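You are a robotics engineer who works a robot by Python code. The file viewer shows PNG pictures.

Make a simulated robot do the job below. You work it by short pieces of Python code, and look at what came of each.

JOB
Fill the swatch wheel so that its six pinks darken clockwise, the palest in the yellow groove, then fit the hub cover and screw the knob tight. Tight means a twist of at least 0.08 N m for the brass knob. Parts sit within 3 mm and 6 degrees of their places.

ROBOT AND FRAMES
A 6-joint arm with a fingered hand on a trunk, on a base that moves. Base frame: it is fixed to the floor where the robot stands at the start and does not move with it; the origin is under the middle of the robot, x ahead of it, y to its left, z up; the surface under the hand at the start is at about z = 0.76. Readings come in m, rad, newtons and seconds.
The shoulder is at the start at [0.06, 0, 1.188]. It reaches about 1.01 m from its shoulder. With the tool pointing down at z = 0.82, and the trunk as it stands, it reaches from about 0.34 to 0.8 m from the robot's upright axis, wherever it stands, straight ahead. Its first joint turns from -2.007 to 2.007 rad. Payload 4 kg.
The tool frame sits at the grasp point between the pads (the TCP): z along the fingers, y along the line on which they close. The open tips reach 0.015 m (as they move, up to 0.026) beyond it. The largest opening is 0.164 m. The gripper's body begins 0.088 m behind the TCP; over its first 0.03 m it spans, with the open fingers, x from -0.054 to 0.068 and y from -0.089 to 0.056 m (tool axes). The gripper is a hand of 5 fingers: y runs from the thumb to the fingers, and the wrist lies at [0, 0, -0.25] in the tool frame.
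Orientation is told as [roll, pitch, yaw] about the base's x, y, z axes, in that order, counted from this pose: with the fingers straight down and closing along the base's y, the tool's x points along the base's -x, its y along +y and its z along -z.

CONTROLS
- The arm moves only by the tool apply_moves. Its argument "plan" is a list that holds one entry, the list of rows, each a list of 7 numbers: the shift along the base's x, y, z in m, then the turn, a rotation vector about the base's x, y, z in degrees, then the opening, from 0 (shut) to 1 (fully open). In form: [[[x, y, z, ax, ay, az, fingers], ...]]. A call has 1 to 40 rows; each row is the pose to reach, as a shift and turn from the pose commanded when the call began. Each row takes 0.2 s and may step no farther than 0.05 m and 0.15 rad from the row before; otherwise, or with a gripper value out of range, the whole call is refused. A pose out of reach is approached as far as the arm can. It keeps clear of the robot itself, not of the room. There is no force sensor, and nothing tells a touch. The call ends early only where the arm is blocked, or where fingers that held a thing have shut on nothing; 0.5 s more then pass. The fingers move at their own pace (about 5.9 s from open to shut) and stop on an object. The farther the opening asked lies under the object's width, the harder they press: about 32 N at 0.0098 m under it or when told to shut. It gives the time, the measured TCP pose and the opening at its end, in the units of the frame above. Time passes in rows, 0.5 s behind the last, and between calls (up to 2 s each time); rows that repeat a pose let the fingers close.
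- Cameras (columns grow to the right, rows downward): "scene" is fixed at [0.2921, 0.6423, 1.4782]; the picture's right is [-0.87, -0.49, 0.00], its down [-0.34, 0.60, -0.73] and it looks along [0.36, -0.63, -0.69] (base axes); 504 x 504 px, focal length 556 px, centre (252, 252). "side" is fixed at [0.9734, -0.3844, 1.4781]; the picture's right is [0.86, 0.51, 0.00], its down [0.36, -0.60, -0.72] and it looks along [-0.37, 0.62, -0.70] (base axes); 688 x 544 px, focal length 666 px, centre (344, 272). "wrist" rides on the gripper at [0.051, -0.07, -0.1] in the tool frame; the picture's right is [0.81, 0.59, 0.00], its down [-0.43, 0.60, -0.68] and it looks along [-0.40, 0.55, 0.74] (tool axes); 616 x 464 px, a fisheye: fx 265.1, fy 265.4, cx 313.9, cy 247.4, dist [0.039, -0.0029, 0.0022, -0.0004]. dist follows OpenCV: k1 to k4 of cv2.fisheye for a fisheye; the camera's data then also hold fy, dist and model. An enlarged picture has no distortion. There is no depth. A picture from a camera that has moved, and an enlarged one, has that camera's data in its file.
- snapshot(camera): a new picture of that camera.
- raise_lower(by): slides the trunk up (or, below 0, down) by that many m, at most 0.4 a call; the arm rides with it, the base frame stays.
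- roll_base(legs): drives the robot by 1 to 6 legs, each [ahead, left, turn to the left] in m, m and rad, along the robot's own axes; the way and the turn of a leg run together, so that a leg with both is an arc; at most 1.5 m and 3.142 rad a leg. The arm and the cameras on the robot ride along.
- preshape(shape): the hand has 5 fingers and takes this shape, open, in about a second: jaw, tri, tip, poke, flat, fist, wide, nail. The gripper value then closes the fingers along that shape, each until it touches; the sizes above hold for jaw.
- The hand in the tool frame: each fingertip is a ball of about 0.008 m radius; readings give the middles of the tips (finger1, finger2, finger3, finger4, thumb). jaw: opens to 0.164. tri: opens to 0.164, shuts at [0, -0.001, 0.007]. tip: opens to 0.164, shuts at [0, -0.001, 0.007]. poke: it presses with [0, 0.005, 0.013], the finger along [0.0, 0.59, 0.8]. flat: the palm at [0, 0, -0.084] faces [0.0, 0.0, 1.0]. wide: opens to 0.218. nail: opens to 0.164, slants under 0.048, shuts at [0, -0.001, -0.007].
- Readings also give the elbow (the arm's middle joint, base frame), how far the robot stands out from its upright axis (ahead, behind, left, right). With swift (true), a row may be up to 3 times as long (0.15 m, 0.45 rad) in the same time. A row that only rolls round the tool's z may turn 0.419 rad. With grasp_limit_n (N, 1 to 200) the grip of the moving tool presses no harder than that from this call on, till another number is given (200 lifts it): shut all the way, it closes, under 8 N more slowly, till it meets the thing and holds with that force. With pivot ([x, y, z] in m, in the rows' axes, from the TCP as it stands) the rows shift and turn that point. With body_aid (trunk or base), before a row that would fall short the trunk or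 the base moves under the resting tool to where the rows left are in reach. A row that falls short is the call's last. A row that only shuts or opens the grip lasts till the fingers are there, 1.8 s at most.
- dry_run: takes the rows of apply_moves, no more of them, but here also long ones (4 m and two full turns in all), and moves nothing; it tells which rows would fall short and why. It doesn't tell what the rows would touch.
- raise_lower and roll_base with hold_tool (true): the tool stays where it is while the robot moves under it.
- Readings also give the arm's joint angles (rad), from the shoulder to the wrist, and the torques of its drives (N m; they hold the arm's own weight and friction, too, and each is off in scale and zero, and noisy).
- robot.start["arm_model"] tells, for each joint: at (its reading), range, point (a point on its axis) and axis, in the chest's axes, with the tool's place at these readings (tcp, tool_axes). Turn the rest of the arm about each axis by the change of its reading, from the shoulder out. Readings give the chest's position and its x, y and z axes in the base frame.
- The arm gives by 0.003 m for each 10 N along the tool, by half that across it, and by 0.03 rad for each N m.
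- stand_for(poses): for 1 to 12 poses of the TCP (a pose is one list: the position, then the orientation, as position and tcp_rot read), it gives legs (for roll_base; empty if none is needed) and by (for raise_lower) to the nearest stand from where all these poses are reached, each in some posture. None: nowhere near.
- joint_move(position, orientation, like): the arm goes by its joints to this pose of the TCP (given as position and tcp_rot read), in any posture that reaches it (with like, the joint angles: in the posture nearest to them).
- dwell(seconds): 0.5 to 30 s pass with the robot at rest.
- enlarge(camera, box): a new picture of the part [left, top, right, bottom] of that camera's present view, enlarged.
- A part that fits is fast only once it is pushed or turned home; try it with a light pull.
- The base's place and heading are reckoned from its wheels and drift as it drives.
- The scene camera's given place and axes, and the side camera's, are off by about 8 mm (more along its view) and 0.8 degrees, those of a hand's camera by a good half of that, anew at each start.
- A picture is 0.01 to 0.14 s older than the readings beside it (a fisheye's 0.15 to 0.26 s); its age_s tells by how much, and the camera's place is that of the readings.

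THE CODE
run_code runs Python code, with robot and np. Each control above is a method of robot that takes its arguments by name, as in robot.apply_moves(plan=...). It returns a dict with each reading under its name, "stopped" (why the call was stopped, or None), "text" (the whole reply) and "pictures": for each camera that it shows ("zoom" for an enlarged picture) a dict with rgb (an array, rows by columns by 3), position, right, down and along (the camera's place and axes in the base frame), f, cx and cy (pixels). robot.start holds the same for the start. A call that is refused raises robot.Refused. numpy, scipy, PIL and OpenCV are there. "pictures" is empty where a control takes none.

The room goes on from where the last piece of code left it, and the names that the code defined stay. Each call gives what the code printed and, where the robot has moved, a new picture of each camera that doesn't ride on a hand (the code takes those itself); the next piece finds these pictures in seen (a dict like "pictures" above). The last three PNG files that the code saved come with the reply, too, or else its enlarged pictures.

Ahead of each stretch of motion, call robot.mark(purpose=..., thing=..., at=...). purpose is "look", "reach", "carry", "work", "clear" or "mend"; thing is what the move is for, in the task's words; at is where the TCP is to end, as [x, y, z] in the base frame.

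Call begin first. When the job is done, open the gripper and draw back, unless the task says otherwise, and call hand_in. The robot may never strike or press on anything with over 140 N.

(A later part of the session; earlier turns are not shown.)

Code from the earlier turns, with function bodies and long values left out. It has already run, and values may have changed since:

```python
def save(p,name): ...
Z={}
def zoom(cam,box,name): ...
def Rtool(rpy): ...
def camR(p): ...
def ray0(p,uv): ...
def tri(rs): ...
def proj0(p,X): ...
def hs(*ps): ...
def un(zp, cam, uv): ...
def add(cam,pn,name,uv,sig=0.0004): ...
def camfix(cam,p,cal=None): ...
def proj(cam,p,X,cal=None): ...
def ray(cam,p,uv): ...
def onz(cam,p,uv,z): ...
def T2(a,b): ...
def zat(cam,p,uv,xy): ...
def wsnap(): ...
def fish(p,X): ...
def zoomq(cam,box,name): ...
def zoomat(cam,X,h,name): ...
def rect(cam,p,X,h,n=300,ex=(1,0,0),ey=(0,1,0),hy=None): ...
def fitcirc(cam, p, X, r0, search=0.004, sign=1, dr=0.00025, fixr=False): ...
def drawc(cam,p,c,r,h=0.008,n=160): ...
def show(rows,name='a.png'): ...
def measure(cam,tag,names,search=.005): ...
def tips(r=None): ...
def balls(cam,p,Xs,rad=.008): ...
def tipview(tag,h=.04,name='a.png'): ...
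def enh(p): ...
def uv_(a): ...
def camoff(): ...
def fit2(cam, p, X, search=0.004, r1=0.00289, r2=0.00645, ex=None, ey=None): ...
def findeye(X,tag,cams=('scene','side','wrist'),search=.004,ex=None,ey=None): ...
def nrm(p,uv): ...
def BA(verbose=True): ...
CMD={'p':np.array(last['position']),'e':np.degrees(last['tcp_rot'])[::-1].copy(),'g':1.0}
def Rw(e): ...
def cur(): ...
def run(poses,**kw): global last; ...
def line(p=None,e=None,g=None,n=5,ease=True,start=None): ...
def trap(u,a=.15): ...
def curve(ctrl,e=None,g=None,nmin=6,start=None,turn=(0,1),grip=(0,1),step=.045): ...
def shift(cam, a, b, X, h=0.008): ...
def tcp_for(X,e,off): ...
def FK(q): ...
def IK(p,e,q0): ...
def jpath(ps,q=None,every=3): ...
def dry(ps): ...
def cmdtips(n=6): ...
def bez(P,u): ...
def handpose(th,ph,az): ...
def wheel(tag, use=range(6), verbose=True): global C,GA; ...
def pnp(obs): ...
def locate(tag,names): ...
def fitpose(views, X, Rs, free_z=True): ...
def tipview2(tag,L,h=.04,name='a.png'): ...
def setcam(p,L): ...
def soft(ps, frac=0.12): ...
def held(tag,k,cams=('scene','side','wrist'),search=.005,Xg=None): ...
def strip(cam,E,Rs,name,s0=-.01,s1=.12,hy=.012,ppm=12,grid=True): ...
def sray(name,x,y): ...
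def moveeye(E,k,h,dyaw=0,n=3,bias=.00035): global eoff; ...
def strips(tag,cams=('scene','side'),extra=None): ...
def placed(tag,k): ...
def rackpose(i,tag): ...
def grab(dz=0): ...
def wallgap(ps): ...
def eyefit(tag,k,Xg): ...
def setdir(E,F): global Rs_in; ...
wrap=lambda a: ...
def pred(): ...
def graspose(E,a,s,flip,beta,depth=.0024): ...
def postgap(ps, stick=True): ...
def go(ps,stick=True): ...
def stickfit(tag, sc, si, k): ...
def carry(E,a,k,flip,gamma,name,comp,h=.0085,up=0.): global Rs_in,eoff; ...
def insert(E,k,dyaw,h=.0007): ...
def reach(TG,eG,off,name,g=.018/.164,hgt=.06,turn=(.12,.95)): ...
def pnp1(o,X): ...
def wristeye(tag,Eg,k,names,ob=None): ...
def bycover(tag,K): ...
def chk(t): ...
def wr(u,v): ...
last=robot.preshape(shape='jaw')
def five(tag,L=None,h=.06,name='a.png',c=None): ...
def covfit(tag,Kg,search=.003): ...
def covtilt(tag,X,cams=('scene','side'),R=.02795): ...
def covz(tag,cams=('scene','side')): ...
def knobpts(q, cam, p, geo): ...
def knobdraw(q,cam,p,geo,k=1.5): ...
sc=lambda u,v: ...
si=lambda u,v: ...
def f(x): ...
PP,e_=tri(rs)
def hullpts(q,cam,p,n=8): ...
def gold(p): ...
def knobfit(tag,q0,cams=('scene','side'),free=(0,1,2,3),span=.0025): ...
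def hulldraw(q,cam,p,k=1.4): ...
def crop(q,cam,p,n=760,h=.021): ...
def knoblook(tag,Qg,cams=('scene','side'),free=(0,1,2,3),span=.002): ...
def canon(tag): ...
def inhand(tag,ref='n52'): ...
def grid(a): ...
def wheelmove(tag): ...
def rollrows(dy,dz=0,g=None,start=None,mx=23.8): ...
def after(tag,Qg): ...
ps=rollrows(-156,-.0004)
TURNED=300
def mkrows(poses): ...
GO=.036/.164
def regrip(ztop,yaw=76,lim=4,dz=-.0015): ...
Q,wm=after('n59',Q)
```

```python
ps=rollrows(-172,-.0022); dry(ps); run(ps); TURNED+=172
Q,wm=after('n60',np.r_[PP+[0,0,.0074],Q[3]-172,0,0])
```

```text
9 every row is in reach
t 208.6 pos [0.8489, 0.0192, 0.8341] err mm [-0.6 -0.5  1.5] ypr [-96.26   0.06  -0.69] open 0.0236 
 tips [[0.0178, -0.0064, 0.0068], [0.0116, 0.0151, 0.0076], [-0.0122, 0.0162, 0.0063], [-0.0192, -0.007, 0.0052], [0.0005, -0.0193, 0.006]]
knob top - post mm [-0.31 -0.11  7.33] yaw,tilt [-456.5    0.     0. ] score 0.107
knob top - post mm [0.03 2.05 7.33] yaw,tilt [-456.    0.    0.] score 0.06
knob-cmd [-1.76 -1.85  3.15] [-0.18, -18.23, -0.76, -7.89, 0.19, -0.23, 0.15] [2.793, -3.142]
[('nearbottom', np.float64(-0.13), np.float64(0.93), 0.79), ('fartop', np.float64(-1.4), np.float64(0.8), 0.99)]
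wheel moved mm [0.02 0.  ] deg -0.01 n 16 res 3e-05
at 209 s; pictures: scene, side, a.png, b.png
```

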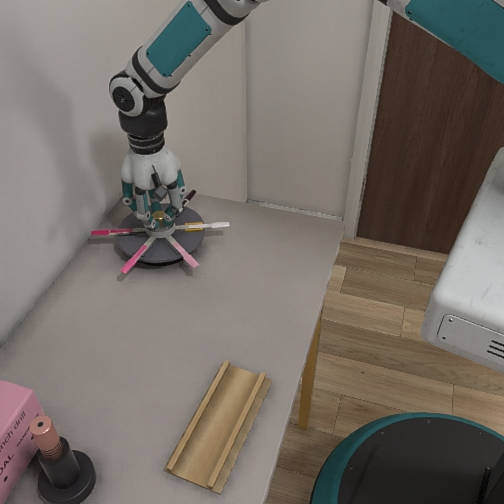

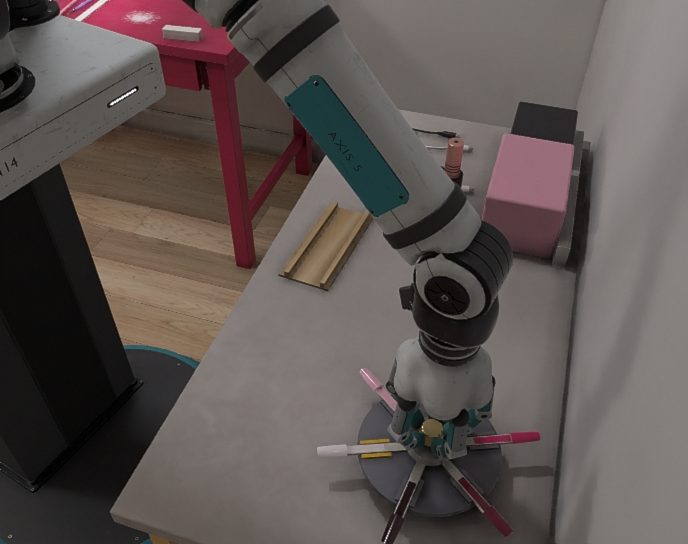

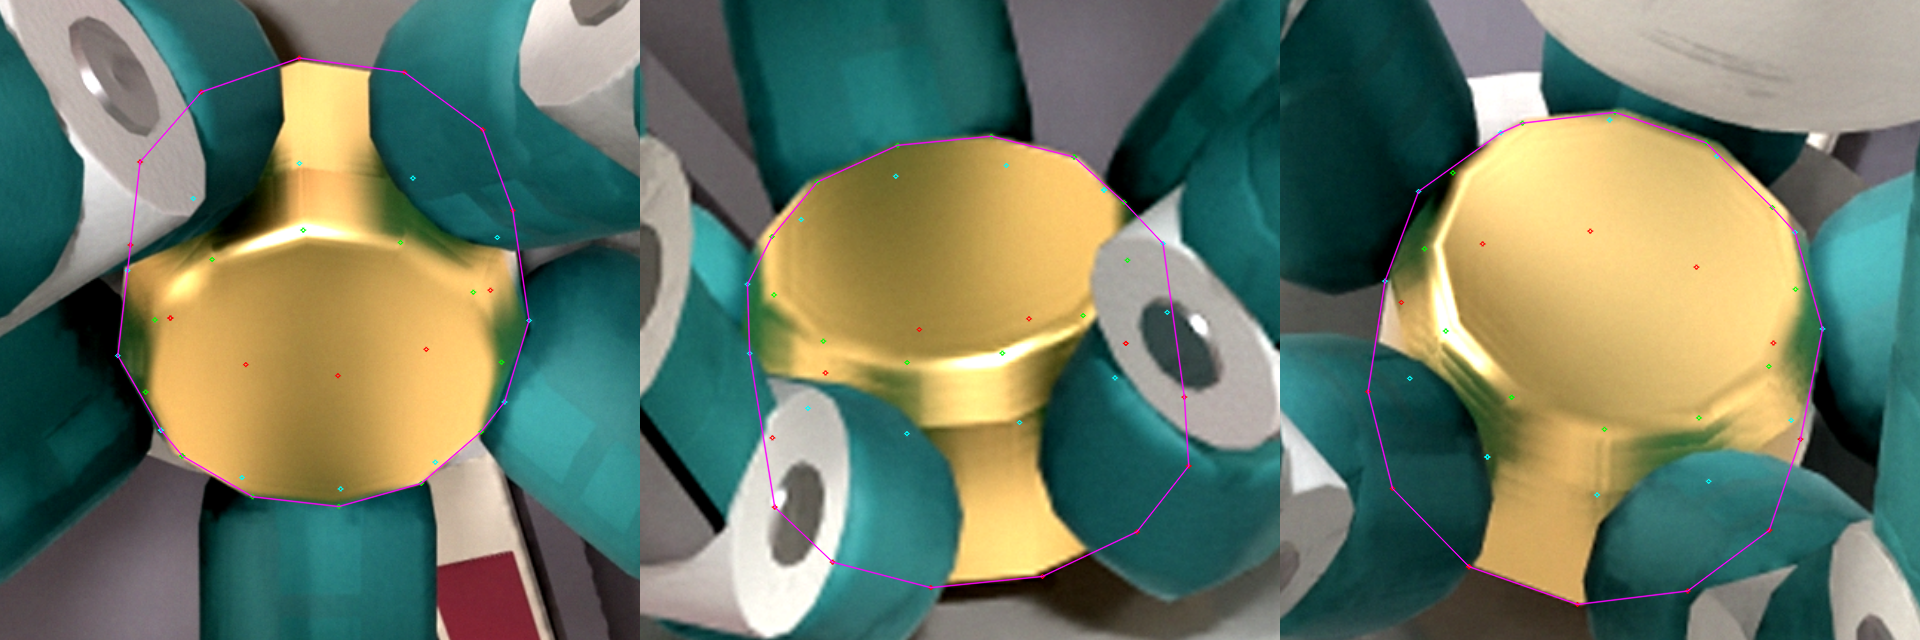

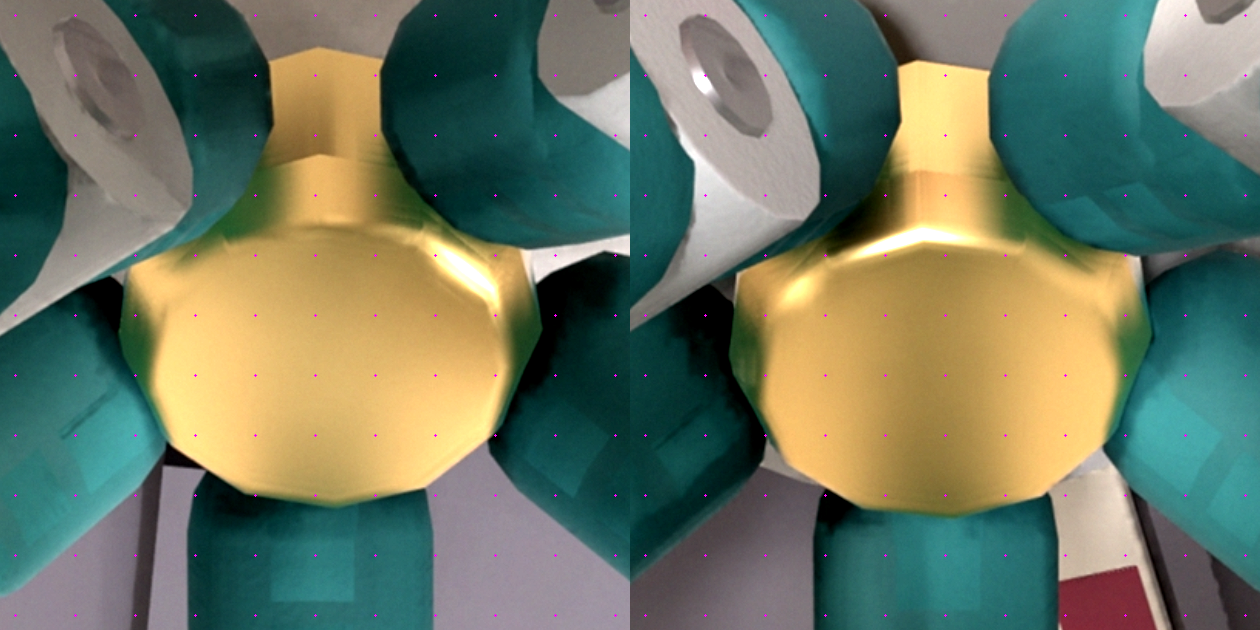

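```python
NT=61
def stroke(dy,dz):
    global Q,TURNED,NT
    ps=rollrows(dy,dz); dry(ps); run(ps); TURNED-=dy; Qo=Q.copy()
    Q,wm=after(f'n{NT}',np.r_[PP[:2],Qo[2]+dy/360*.001,Qo[3]+dy,0,0]); NT+=1
    slip=Q[3]-Qo[3]-dy; sink=(Qo[2]-Q[2])*1000; good=wm is not None and abs(np.degrees(wm[2]))<.5 and abs(slip)<4.5 and sink>-dy/360*.5
    print('== turned',TURNED,'slip',round(slip,1),'sink',round(sink,2),'gap',round((Q[2]-.017-.8161)*1000,2),'free' if good else 'CHECK'); return good
if stroke(-156,-.0006):
    regrip(Q[2]); stroke(-172,-.0022)
```

```text
8 every row is in reach
t 210.6 pos [0.8491, 0.0189, 0.8333] err mm [-0.4 -0.8  1.3] ypr [107.95   0.    -0.4 ] open 0.0229 
 tips [[0.0178, -0.0064, 0.0068], [0.0119, 0.0158, 0.0068], [-0.0122, 0.0162, 0.0063], [-0.0198, -0.0059, 0.0058], [0.0, -0.0194, 0.0073]]
knob top - post mm [-0.2   0.07  6.97] yaw,tilt [-613.2    0.     0. ] score 0.105
knob top - post mm [-0.23  2.61  6.97] yaw,tilt [-612.3    0.     0. ] score 0.07
knob-cmd [-1.65 -1.66  3.4 ] [-0.7, -17.71, -0.76, -8.43, 0.07, 0.03, 0.16] [0.175, -5.76]
[('nearbottom', np.float64(0.27), np.float64(1.13), 0.85), ('fartop', np.float64(-0.93), np.float64(1.27), 0.99)]
wheel moved mm [ 0.01 -0.01] deg -0.02 n 17 res 3e-05
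== turned 628 slip -0.7 sink 0.36 gap 2.27 free
18 every row is in reach
t 216.6 pos [0.8489, 0.02, 0.8343] err mm [-0.6  0.3  0.4] ypr [76.2   0.23 -0.4 ] open 0.0221 
 tips [[0.0188, -0.0056, 0.0058], [0.0118, 0.017, 0.0068], [-0.0123, 0.0158, 0.0068], [-0.018, -0.0054, 0.007], [0.0, -0.0194, 0.0073]]
9 every row is in reach
t 218.8 pos [0.8487, 0.0187, 0.8322] err mm [-0.8 -1.   0.5] ypr [-96.43   0.06  -0.63] open 0.0224 
 tips [[0.0191, -0.0066, 0.0066], [0.0125, 0.0157, 0.0056], [-0.0121, 0.0155, 0.0057], [-0.018, -0.0054, 0.007], [0.0, -0.0194, 0.0073]]
knob top - post mm [-0.25 -0.01  6.47] yaw,tilt [-785.2    0.     0. ] score 0.104
knob top - post mm [-0.52  1.23  6.47] yaw,tilt [-784.6    0.     0. ] score 0.063
knob-cmd [-1.7  -1.74  3.19] [-0.99, -18.22, -0.65, -9.25, 0.29, -0.57, 0.17] [2.793, -3.142]
[('nearbottom', np.float64(1.4), np.float64(1.07), 0.83), ('fartop', np.float64(-0.6), np.float64(0.93), 0.99)]
wheel moved mm [0.01 0.01] deg -0.02 n 16 res 3e-05
== turned 800 slip -0.0 sink 0.51 gap 1.77 free
at 219 s; pictures: scene, side, a.png, b.png
```

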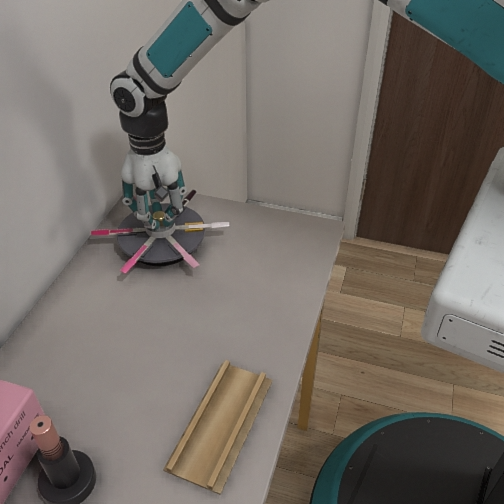

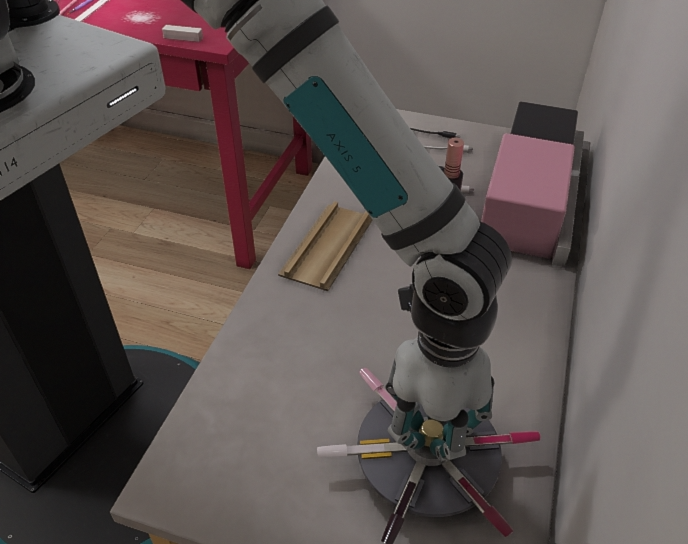

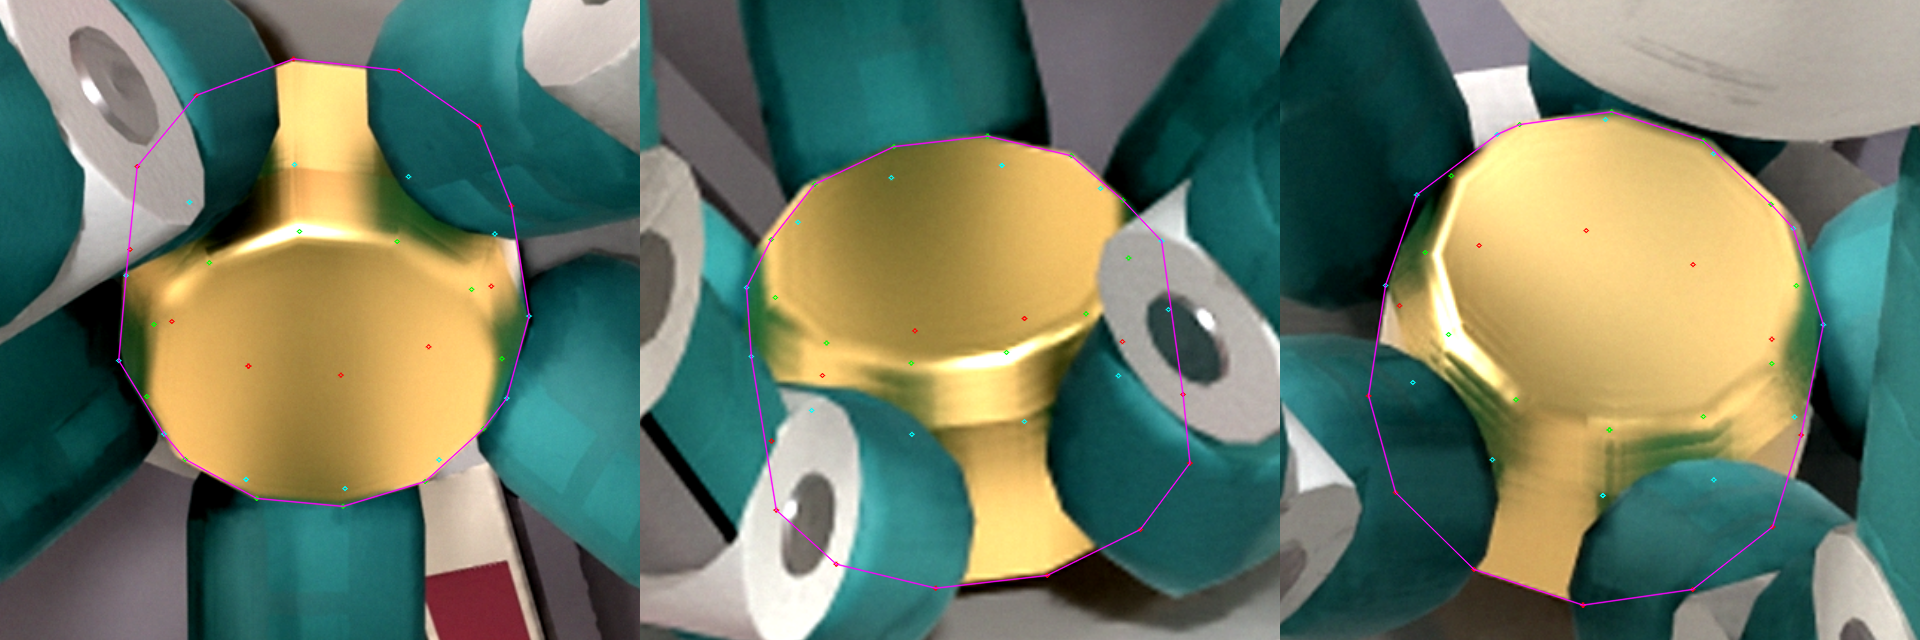

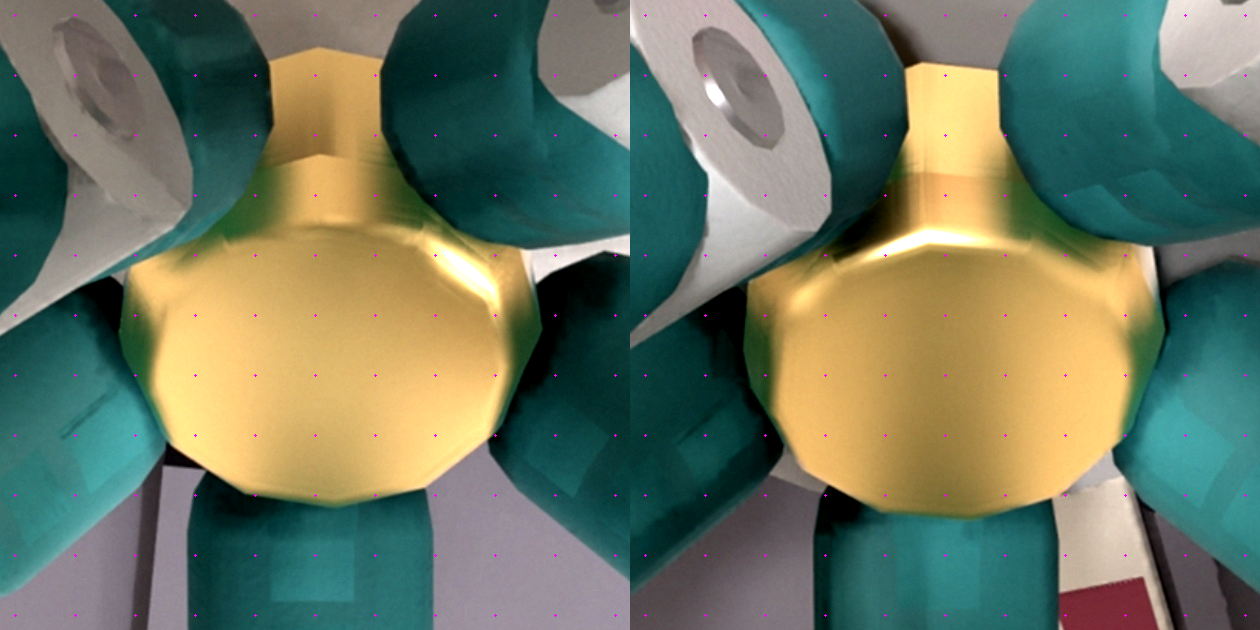

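```python
if stroke(-156,-.0005):
    regrip(Q[2])
    if stroke(-172,-.0018): stroke(-156,-.0005)
```

```text
8 every row is in reach
t 221.0 pos [0.8481, 0.0194, 0.8331] err mm [-1.4 -0.3  1.9] ypr [107.6    0.06  -0.52] open 0.0224 
 tips [[0.0187, -0.0059, 0.0055], [0.0125, 0.0157, 0.0056], [-0.0112, 0.0155, 0.007], [-0.018, -0.0054, 0.007], [0.0, -0.0194, 0.0073]]
knob top - post mm [-0.14  0.1   6.05] yaw,tilt [-941.6    0.     0. ] score 0.105
knob top - post mm [0.44 0.43 6.05] yaw,tilt [-940.8    0.     0. ] score 0.066
knob-cmd [-1.59 -1.64  3.27] [0.82, -17.98, -0.59, -7.05, -0.26, 0.31, 0.18] [0.175, -5.76]
[('nearbottom', np.float64(0.53), np.float64(0.8), 0.88), ('fartop', np.float64(-0.13), np.float64(1.07), 0.99)]
wheel moved mm [0.01 0.01] deg -0.02 n 17 res 2e-05
== turned 956 slip -0.5 sink 0.42 gap 1.34 free
18 every row is in reach
t 226.8 pos [0.849, 0.0206, 0.833] err mm [-0.5  0.9  0.1] ypr [75.69  0.11 -0.52] open 0.022 
 tips [[0.0187, -0.006, 0.0069], [0.0117, 0.0179, 0.0068], [-0.0112, 0.0155, 0.007], [-0.0169, -0.0057, 0.0067], [0.0, -0.0194, 0.0073]]
9 every row is in reach
t 229.0 pos [0.8482, 0.0202, 0.8321] err mm [-1.3  0.5  1. ] ypr [-96.2   -0.06  -0.63] open 0.0222 
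 tips [[0.0174, -0.0059, 0.0066], [0.011, 0.0153, 0.0068], [-0.0112, 0.0155, 0.007], [-0.0177, -0.0052, 0.0071], [0.0, -0.0194, 0.0073]]
knob top - post mm [-0.17  0.13  5.52] yaw,tilt [-1113.4     0.      0. ] score 0.111
knob top - post mm [-0.7   2.31  5.52] yaw,tilt [-1113.5     0.      0. ] score 0.063
knob-cmd [-1.62 -1.61  2.78] [-0.92, -18.66, -0.71, -9.13, 0.43, -0.53, 0.13] [2.793, -3.142]
[('nearbottom', np.float64(0.0), np.float64(0.93), 0.85), ('fartop', np.float64(-0.53), np.float64(0.8), 0.98)]
wheel moved mm [0.01 0.02] deg -0.02 n 16 res 3e-05
== turned 1128 slip 0.2 sink 0.52 gap 0.82 free
8 every row is in reach
t 231.1 pos [0.8492, 0.0195, 0.832] err mm [-0.3 -0.2  1.4] ypr [107.66   0.29  -0.57] open 0.0225 
 tips [[0.0174, -0.0059, 0.0066], [0.0115, 0.0161, 0.0072], [-0.0112, 0.0155, 0.007], [-0.0177, -0.0052, 0.0071], [0.0, -0.0194, 0.0073]]
knob top - post mm [-0.19  0.08  5.13] yaw,tilt [-1269.     0.     0.] score 0.112
knob top - post mm [1.72 0.67 5.13] yaw,tilt [-1270.1     0.      0. ] score 0.07
knob-cmd [-1.64 -1.65  2.88] [1.07, -18.35, -0.66, -7.54, -0.07, 0.24, 0.19] [0.175, -5.76]
[('nearbottom', np.float64(0.27), np.float64(1.13), 0.88), ('fartop', np.float64(-0.2), np.float64(1.27), 0.98)]
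wheel moved mm [0.01 0.01] deg -0.02 n 17 res 3e-05
== turned 1284 slip 0.4 sink 0.39 gap 0.43 free
at 231 s; pictures: scene, side, a.png, b.png
```

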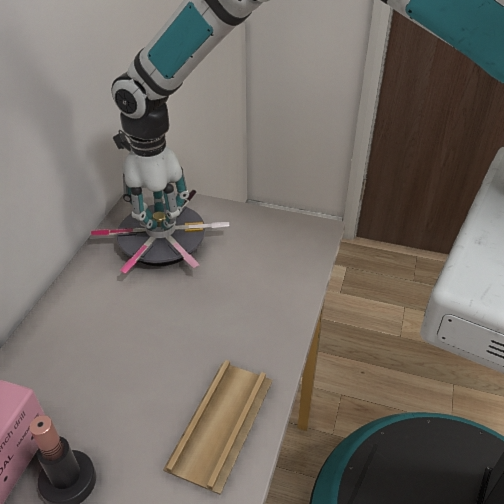

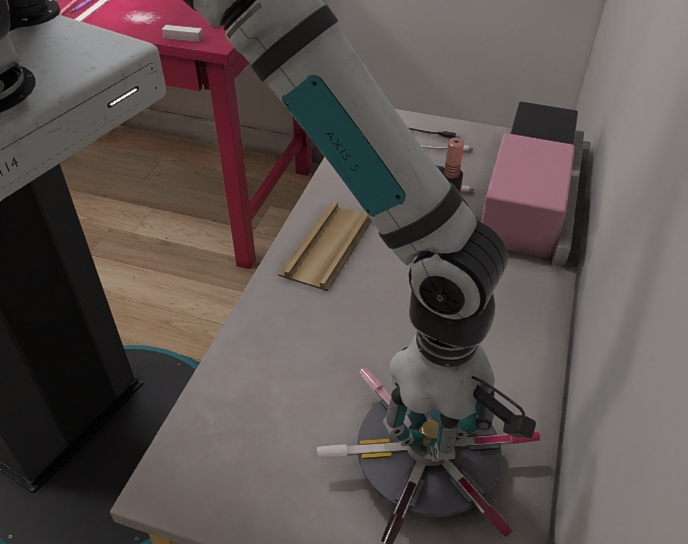

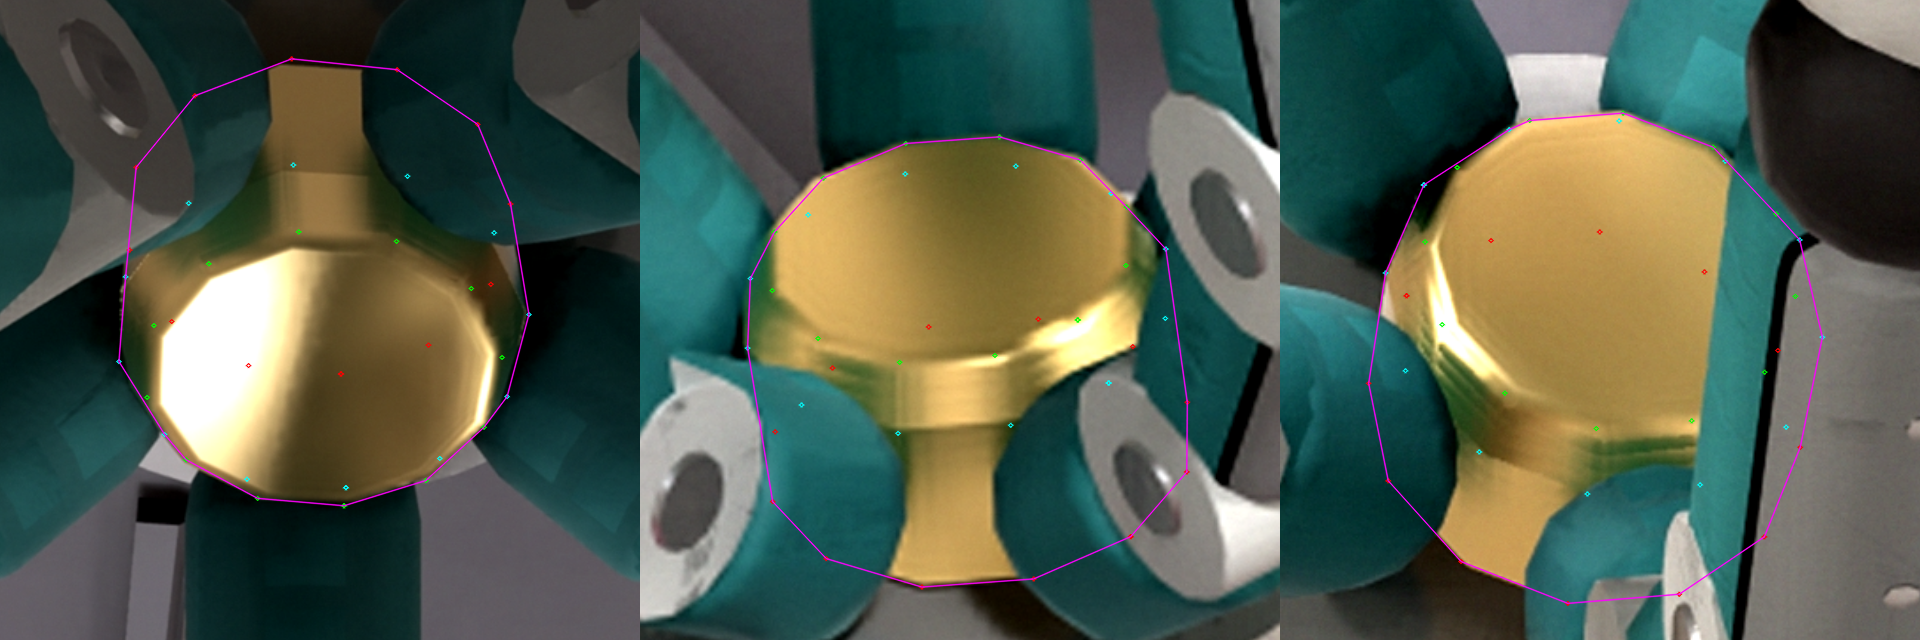

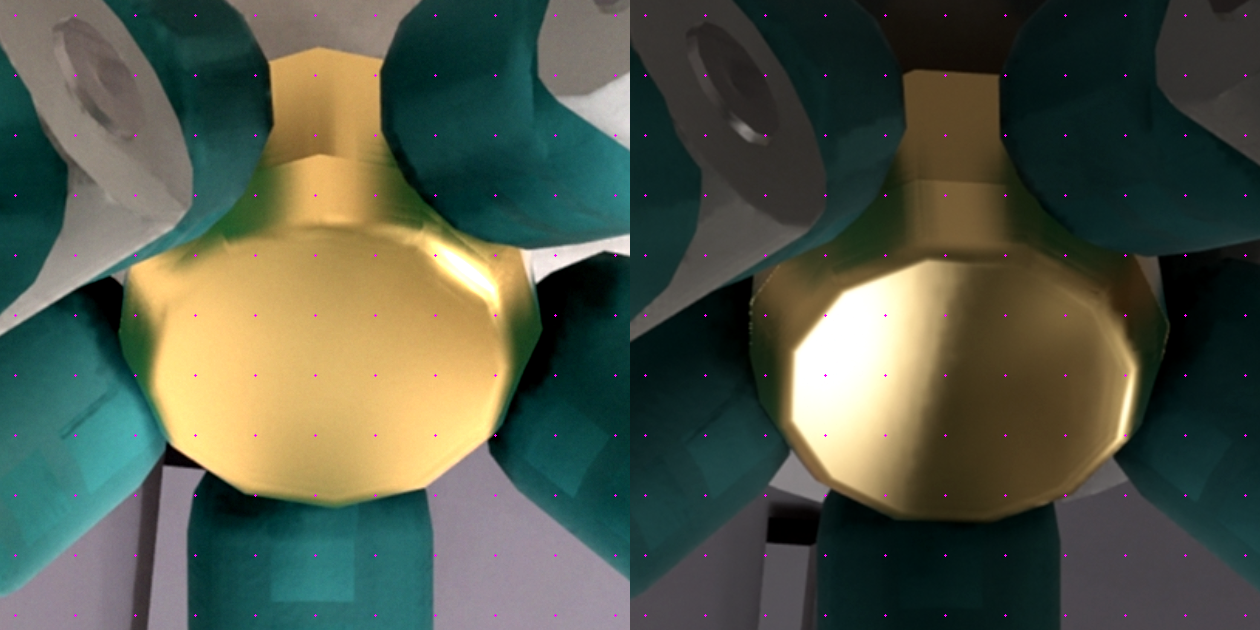

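```python
regrip(Q[2],lim=8,dz=-.0008)
good=stroke(-100,-.0028)
```

```text
18 every row is in reach
t 237.2 pos [0.8486, 0.0198, 0.8332] err mm [-0.9  0.1  0.5] ypr [75.69  0.23 -0.52] open 0.0209 
 tips [[0.0191, -0.0069, 0.0069], [0.0118, 0.0173, 0.0071], [-0.0111, 0.0151, 0.0062], [-0.0182, -0.0056, 0.0054], [0.0, -0.0194, 0.0073]]
6 every row is in reach
t 238.8 pos [0.8481, 0.0184, 0.8303] err mm [-1.4 -1.3  0.4] ypr [-24.06   0.    -0.69] open 0.0231 
 tips [[0.019, -0.006, 0.007], [0.0124, 0.016, 0.0059], [-0.0111, 0.0151, 0.0062], [-0.0176, -0.0059, 0.0058], [0.0001, -0.0189, 0.0058]]
knob top - post mm [-0.2   0.13  4.88] yaw,tilt [-1363.5     0.      0. ] score 0.108
knob top - post mm [1.78 1.17 4.88] yaw,tilt [-1352.9     0.      0. ] score 0.05
knob-cmd [-1.65 -1.61  3.35] [-0.47, -16.25, -0.7, -6.87, 0.17, 0.38, 0.16] [4.014, -1.92]
[('nearbottom', np.float64(1.27), np.float64(0.27), 0.91), ('fartop', np.float64(-0.4), np.float64(0.2), 0.98)]
wheel moved mm [0.   0.01] deg -0.02 n 16 res 3e-05
== turned 1384 slip 5.5 sink 0.25 gap 0.18 CHECK
at 239 s; pictures: scene, side, a.png, b.png
```

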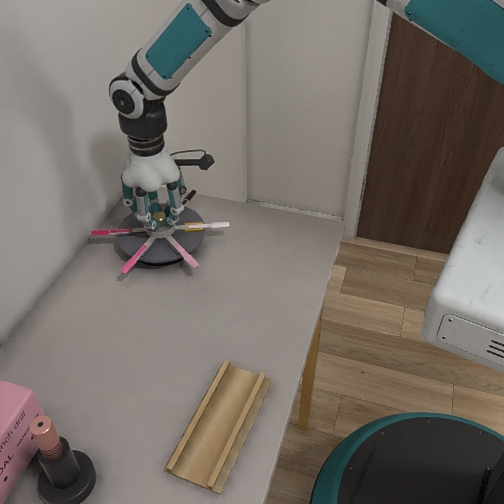

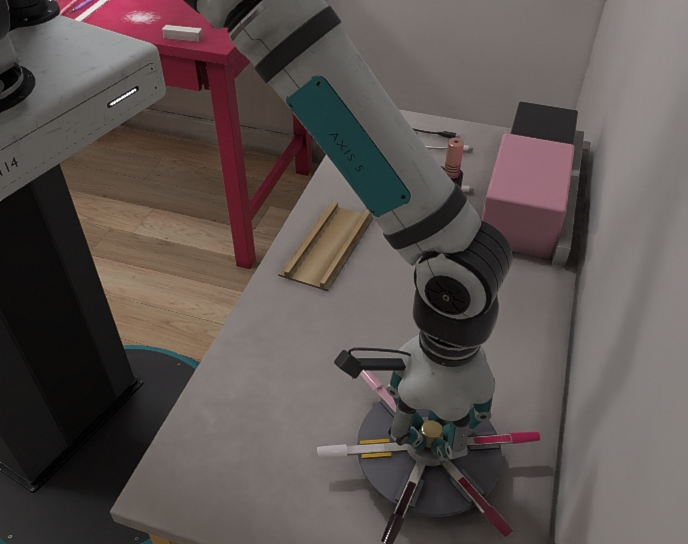

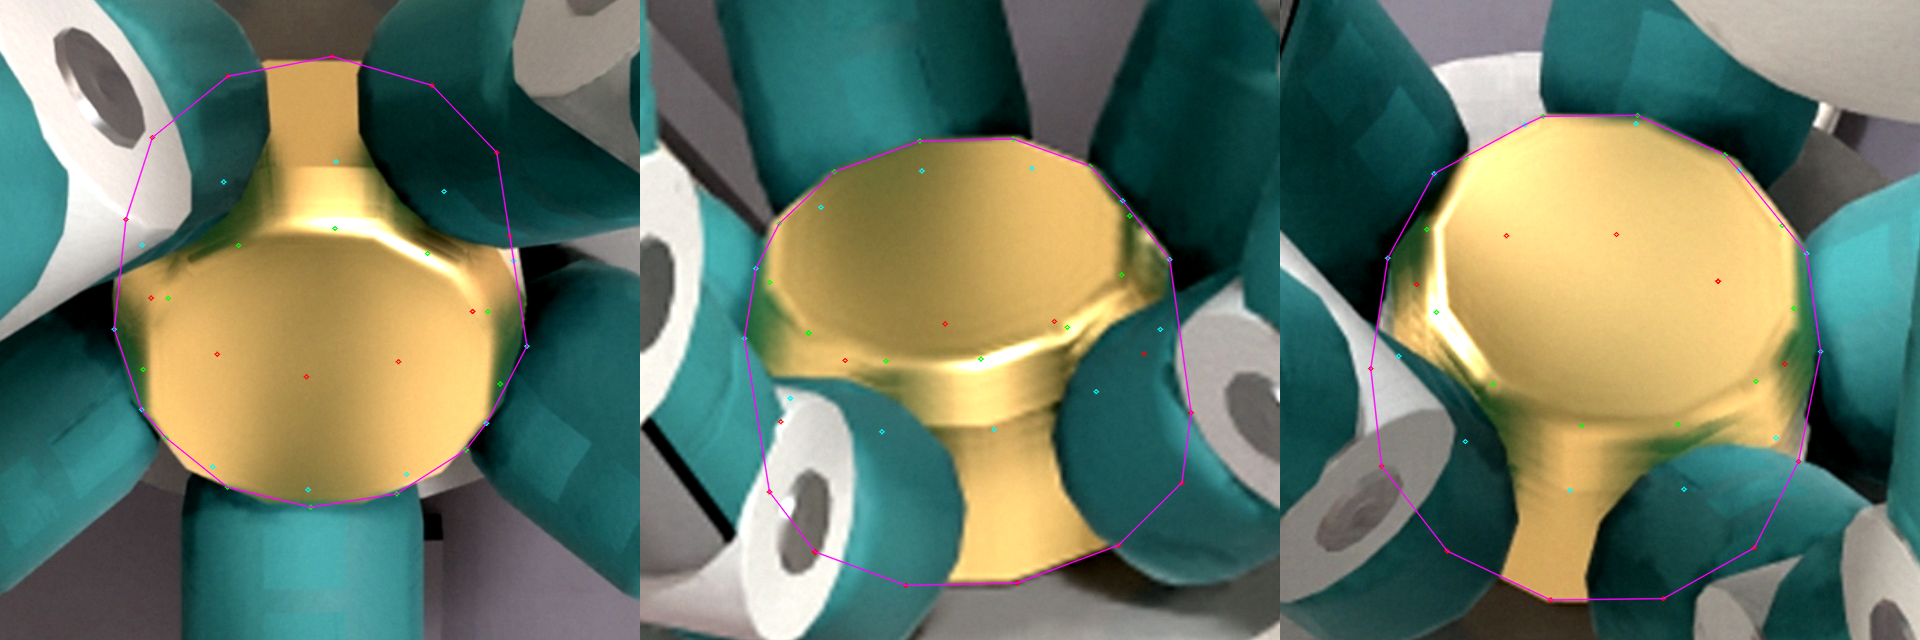

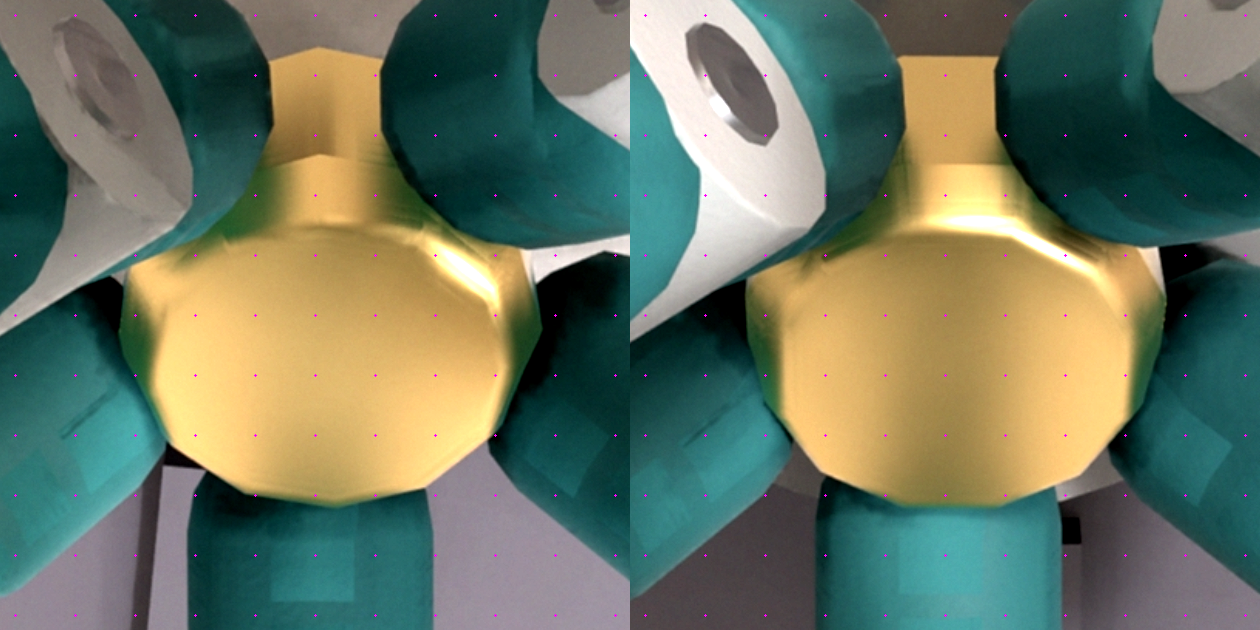

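```python
REF=f'n{NT-1}'; print(REF)
def topview(tag):
    canon(tag); p=Z[f'{tag}c_wrist']; return enh({'rgb':rect('wrist',p,np.array([0,0,.0015]),.018,540)})
def step(dy,dz=0,**kw):
    global Q,TURNED,NT
    s=cur(); n=3; ps=soft(line(s[0]+[0,0,dz],s[1]+[dy,0,0],n=n),.08); dry(ps); run(ps,**kw); TURNED-=dy; Qo=Q.copy(); tag=f'n{NT}'; NT+=1
    Q,Qw=knoblook(tag,np.r_[Qo[:3],Qo[3]+dy+5,0,0],free=(2,3),span=.0035)
    A,B=canon(REF),canon(tag); show([[grid(A),grid(canon(f'n{NT-2}')),grid(B)]],'b.png'); wm=wheelmove(tag)
    print('== turned',TURNED,'lag',round(Q[3]-Qo[3]-dy,1),'gap',round((Q[2]-.017-.8161)*1000,2),last['joint torques']); return wm
wm=step(-28,-.0001)
```

```text
n66
4 every row is in reach
t 240.0 pos [0.8479, 0.0181, 0.8302] err mm [-1.6 -1.6  0.4] ypr [-52.54  -0.11  -0.52] open 0.0231 
 tips [[0.019, -0.006, 0.007], [0.0124, 0.016, 0.0059], [-0.0108, 0.0157, 0.0064], [-0.0176, -0.0059, 0.0058], [0.0001, -0.0189, 0.0058]]
knob top - post mm [-0.2   0.13  4.93] yaw,tilt [-1395.1     0.      0. ] score 0.052
knob top - post mm [-0.47  1.16  4.93] yaw,tilt [-1395.7     0.      0. ] score 0.058
wheel moved mm [0.   0.02] deg -0.02 n 16 res 3e-05
== turned 1412 lag -3.6 gap 0.23 [-1.73, -16.2, -0.75, -6.6, 0.34, 0.38, 0.19]
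at 240 s; pictures: scene, side, a.png, b.png
```

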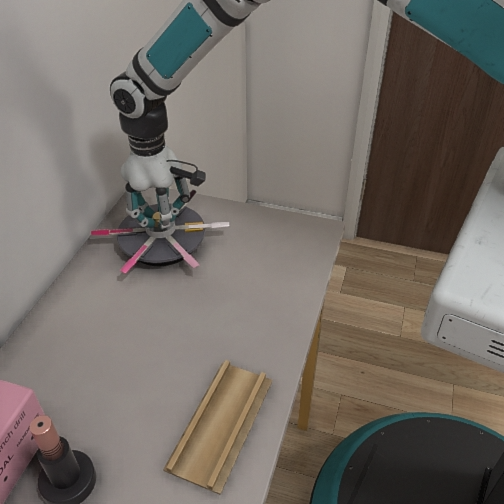

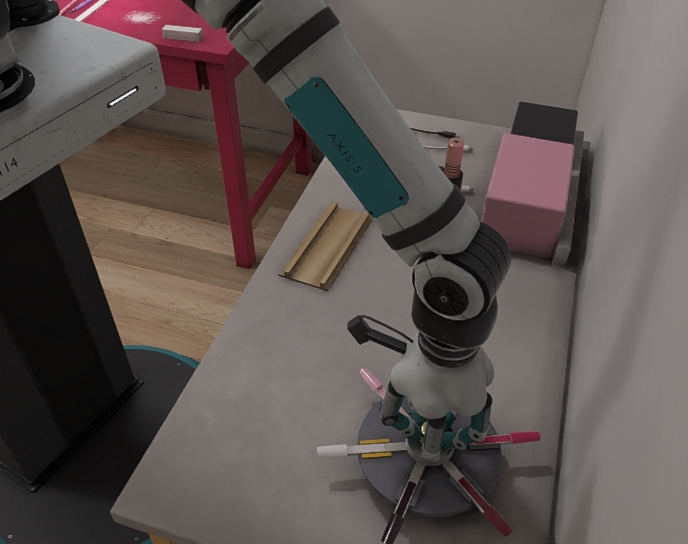

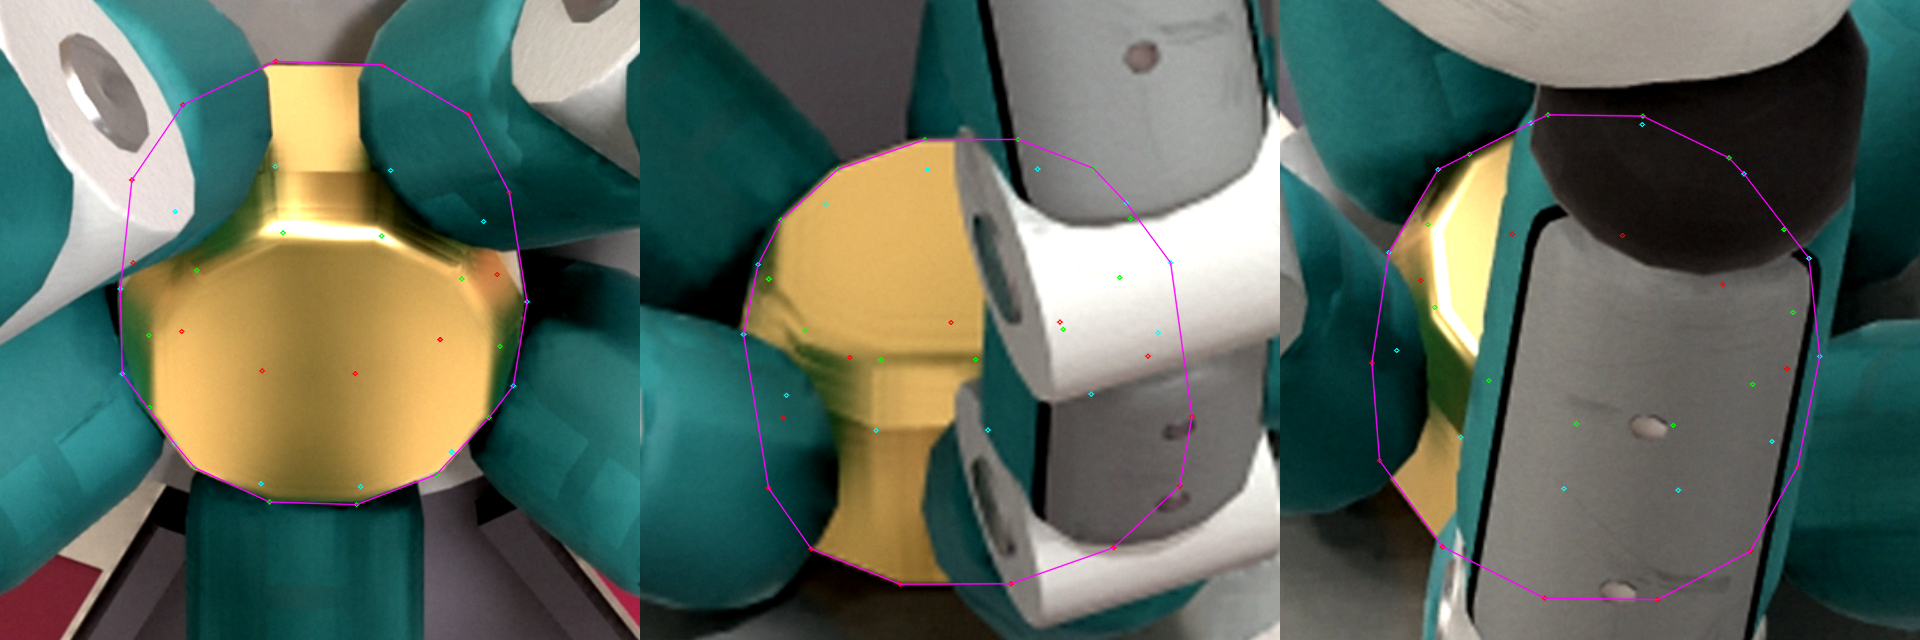

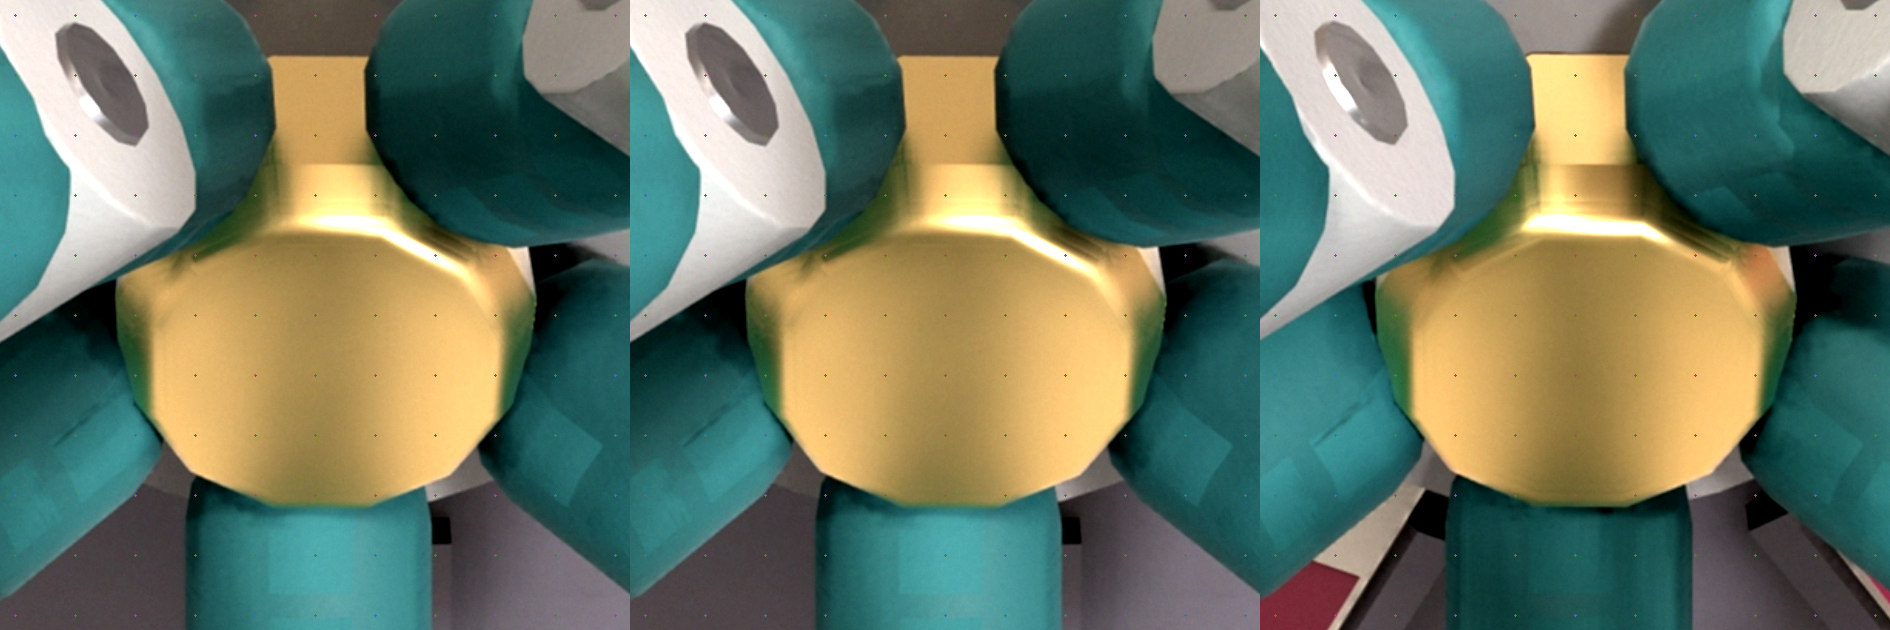

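```python
for i in range(2):
    wm=step(-22,-.0001)
    if wm is None or abs(np.degrees(wm[2]))>.3 or abs(last['joint torques'][6]-.16)>.055: break
```

```text
4 every row is in reach
t 241.1 pos [0.8491, 0.0173, 0.8309] err mm [-0.4 -2.4  1.2] ypr [-74.2   -0.06  -0.74] open 0.0232 
 tips [[0.0184, -0.0074, 0.0073], [0.0129, 0.0152, 0.0062], [-0.0104, 0.0155, 0.0066], [-0.0165, -0.0053, 0.0055], [0.0001, -0.0189, 0.0058]]
knob top - post mm [-0.2   0.13  4.87] yaw,tilt [-1414.     0.     0.] score 0.06
knob top - post mm [-1.32  0.59  4.87] yaw,tilt [-1410.     0.     0.] score 0.067
wheel moved mm [0. 0.] deg -0.03 n 15 res 2e-05
== turned 1434 lag 3.2 gap 0.17 [-0.9, -16.67, -0.62, -7.18, 0.37, 0.33, 0.22]
at 241 s; pictures: scene, side, a.png, b.png
```

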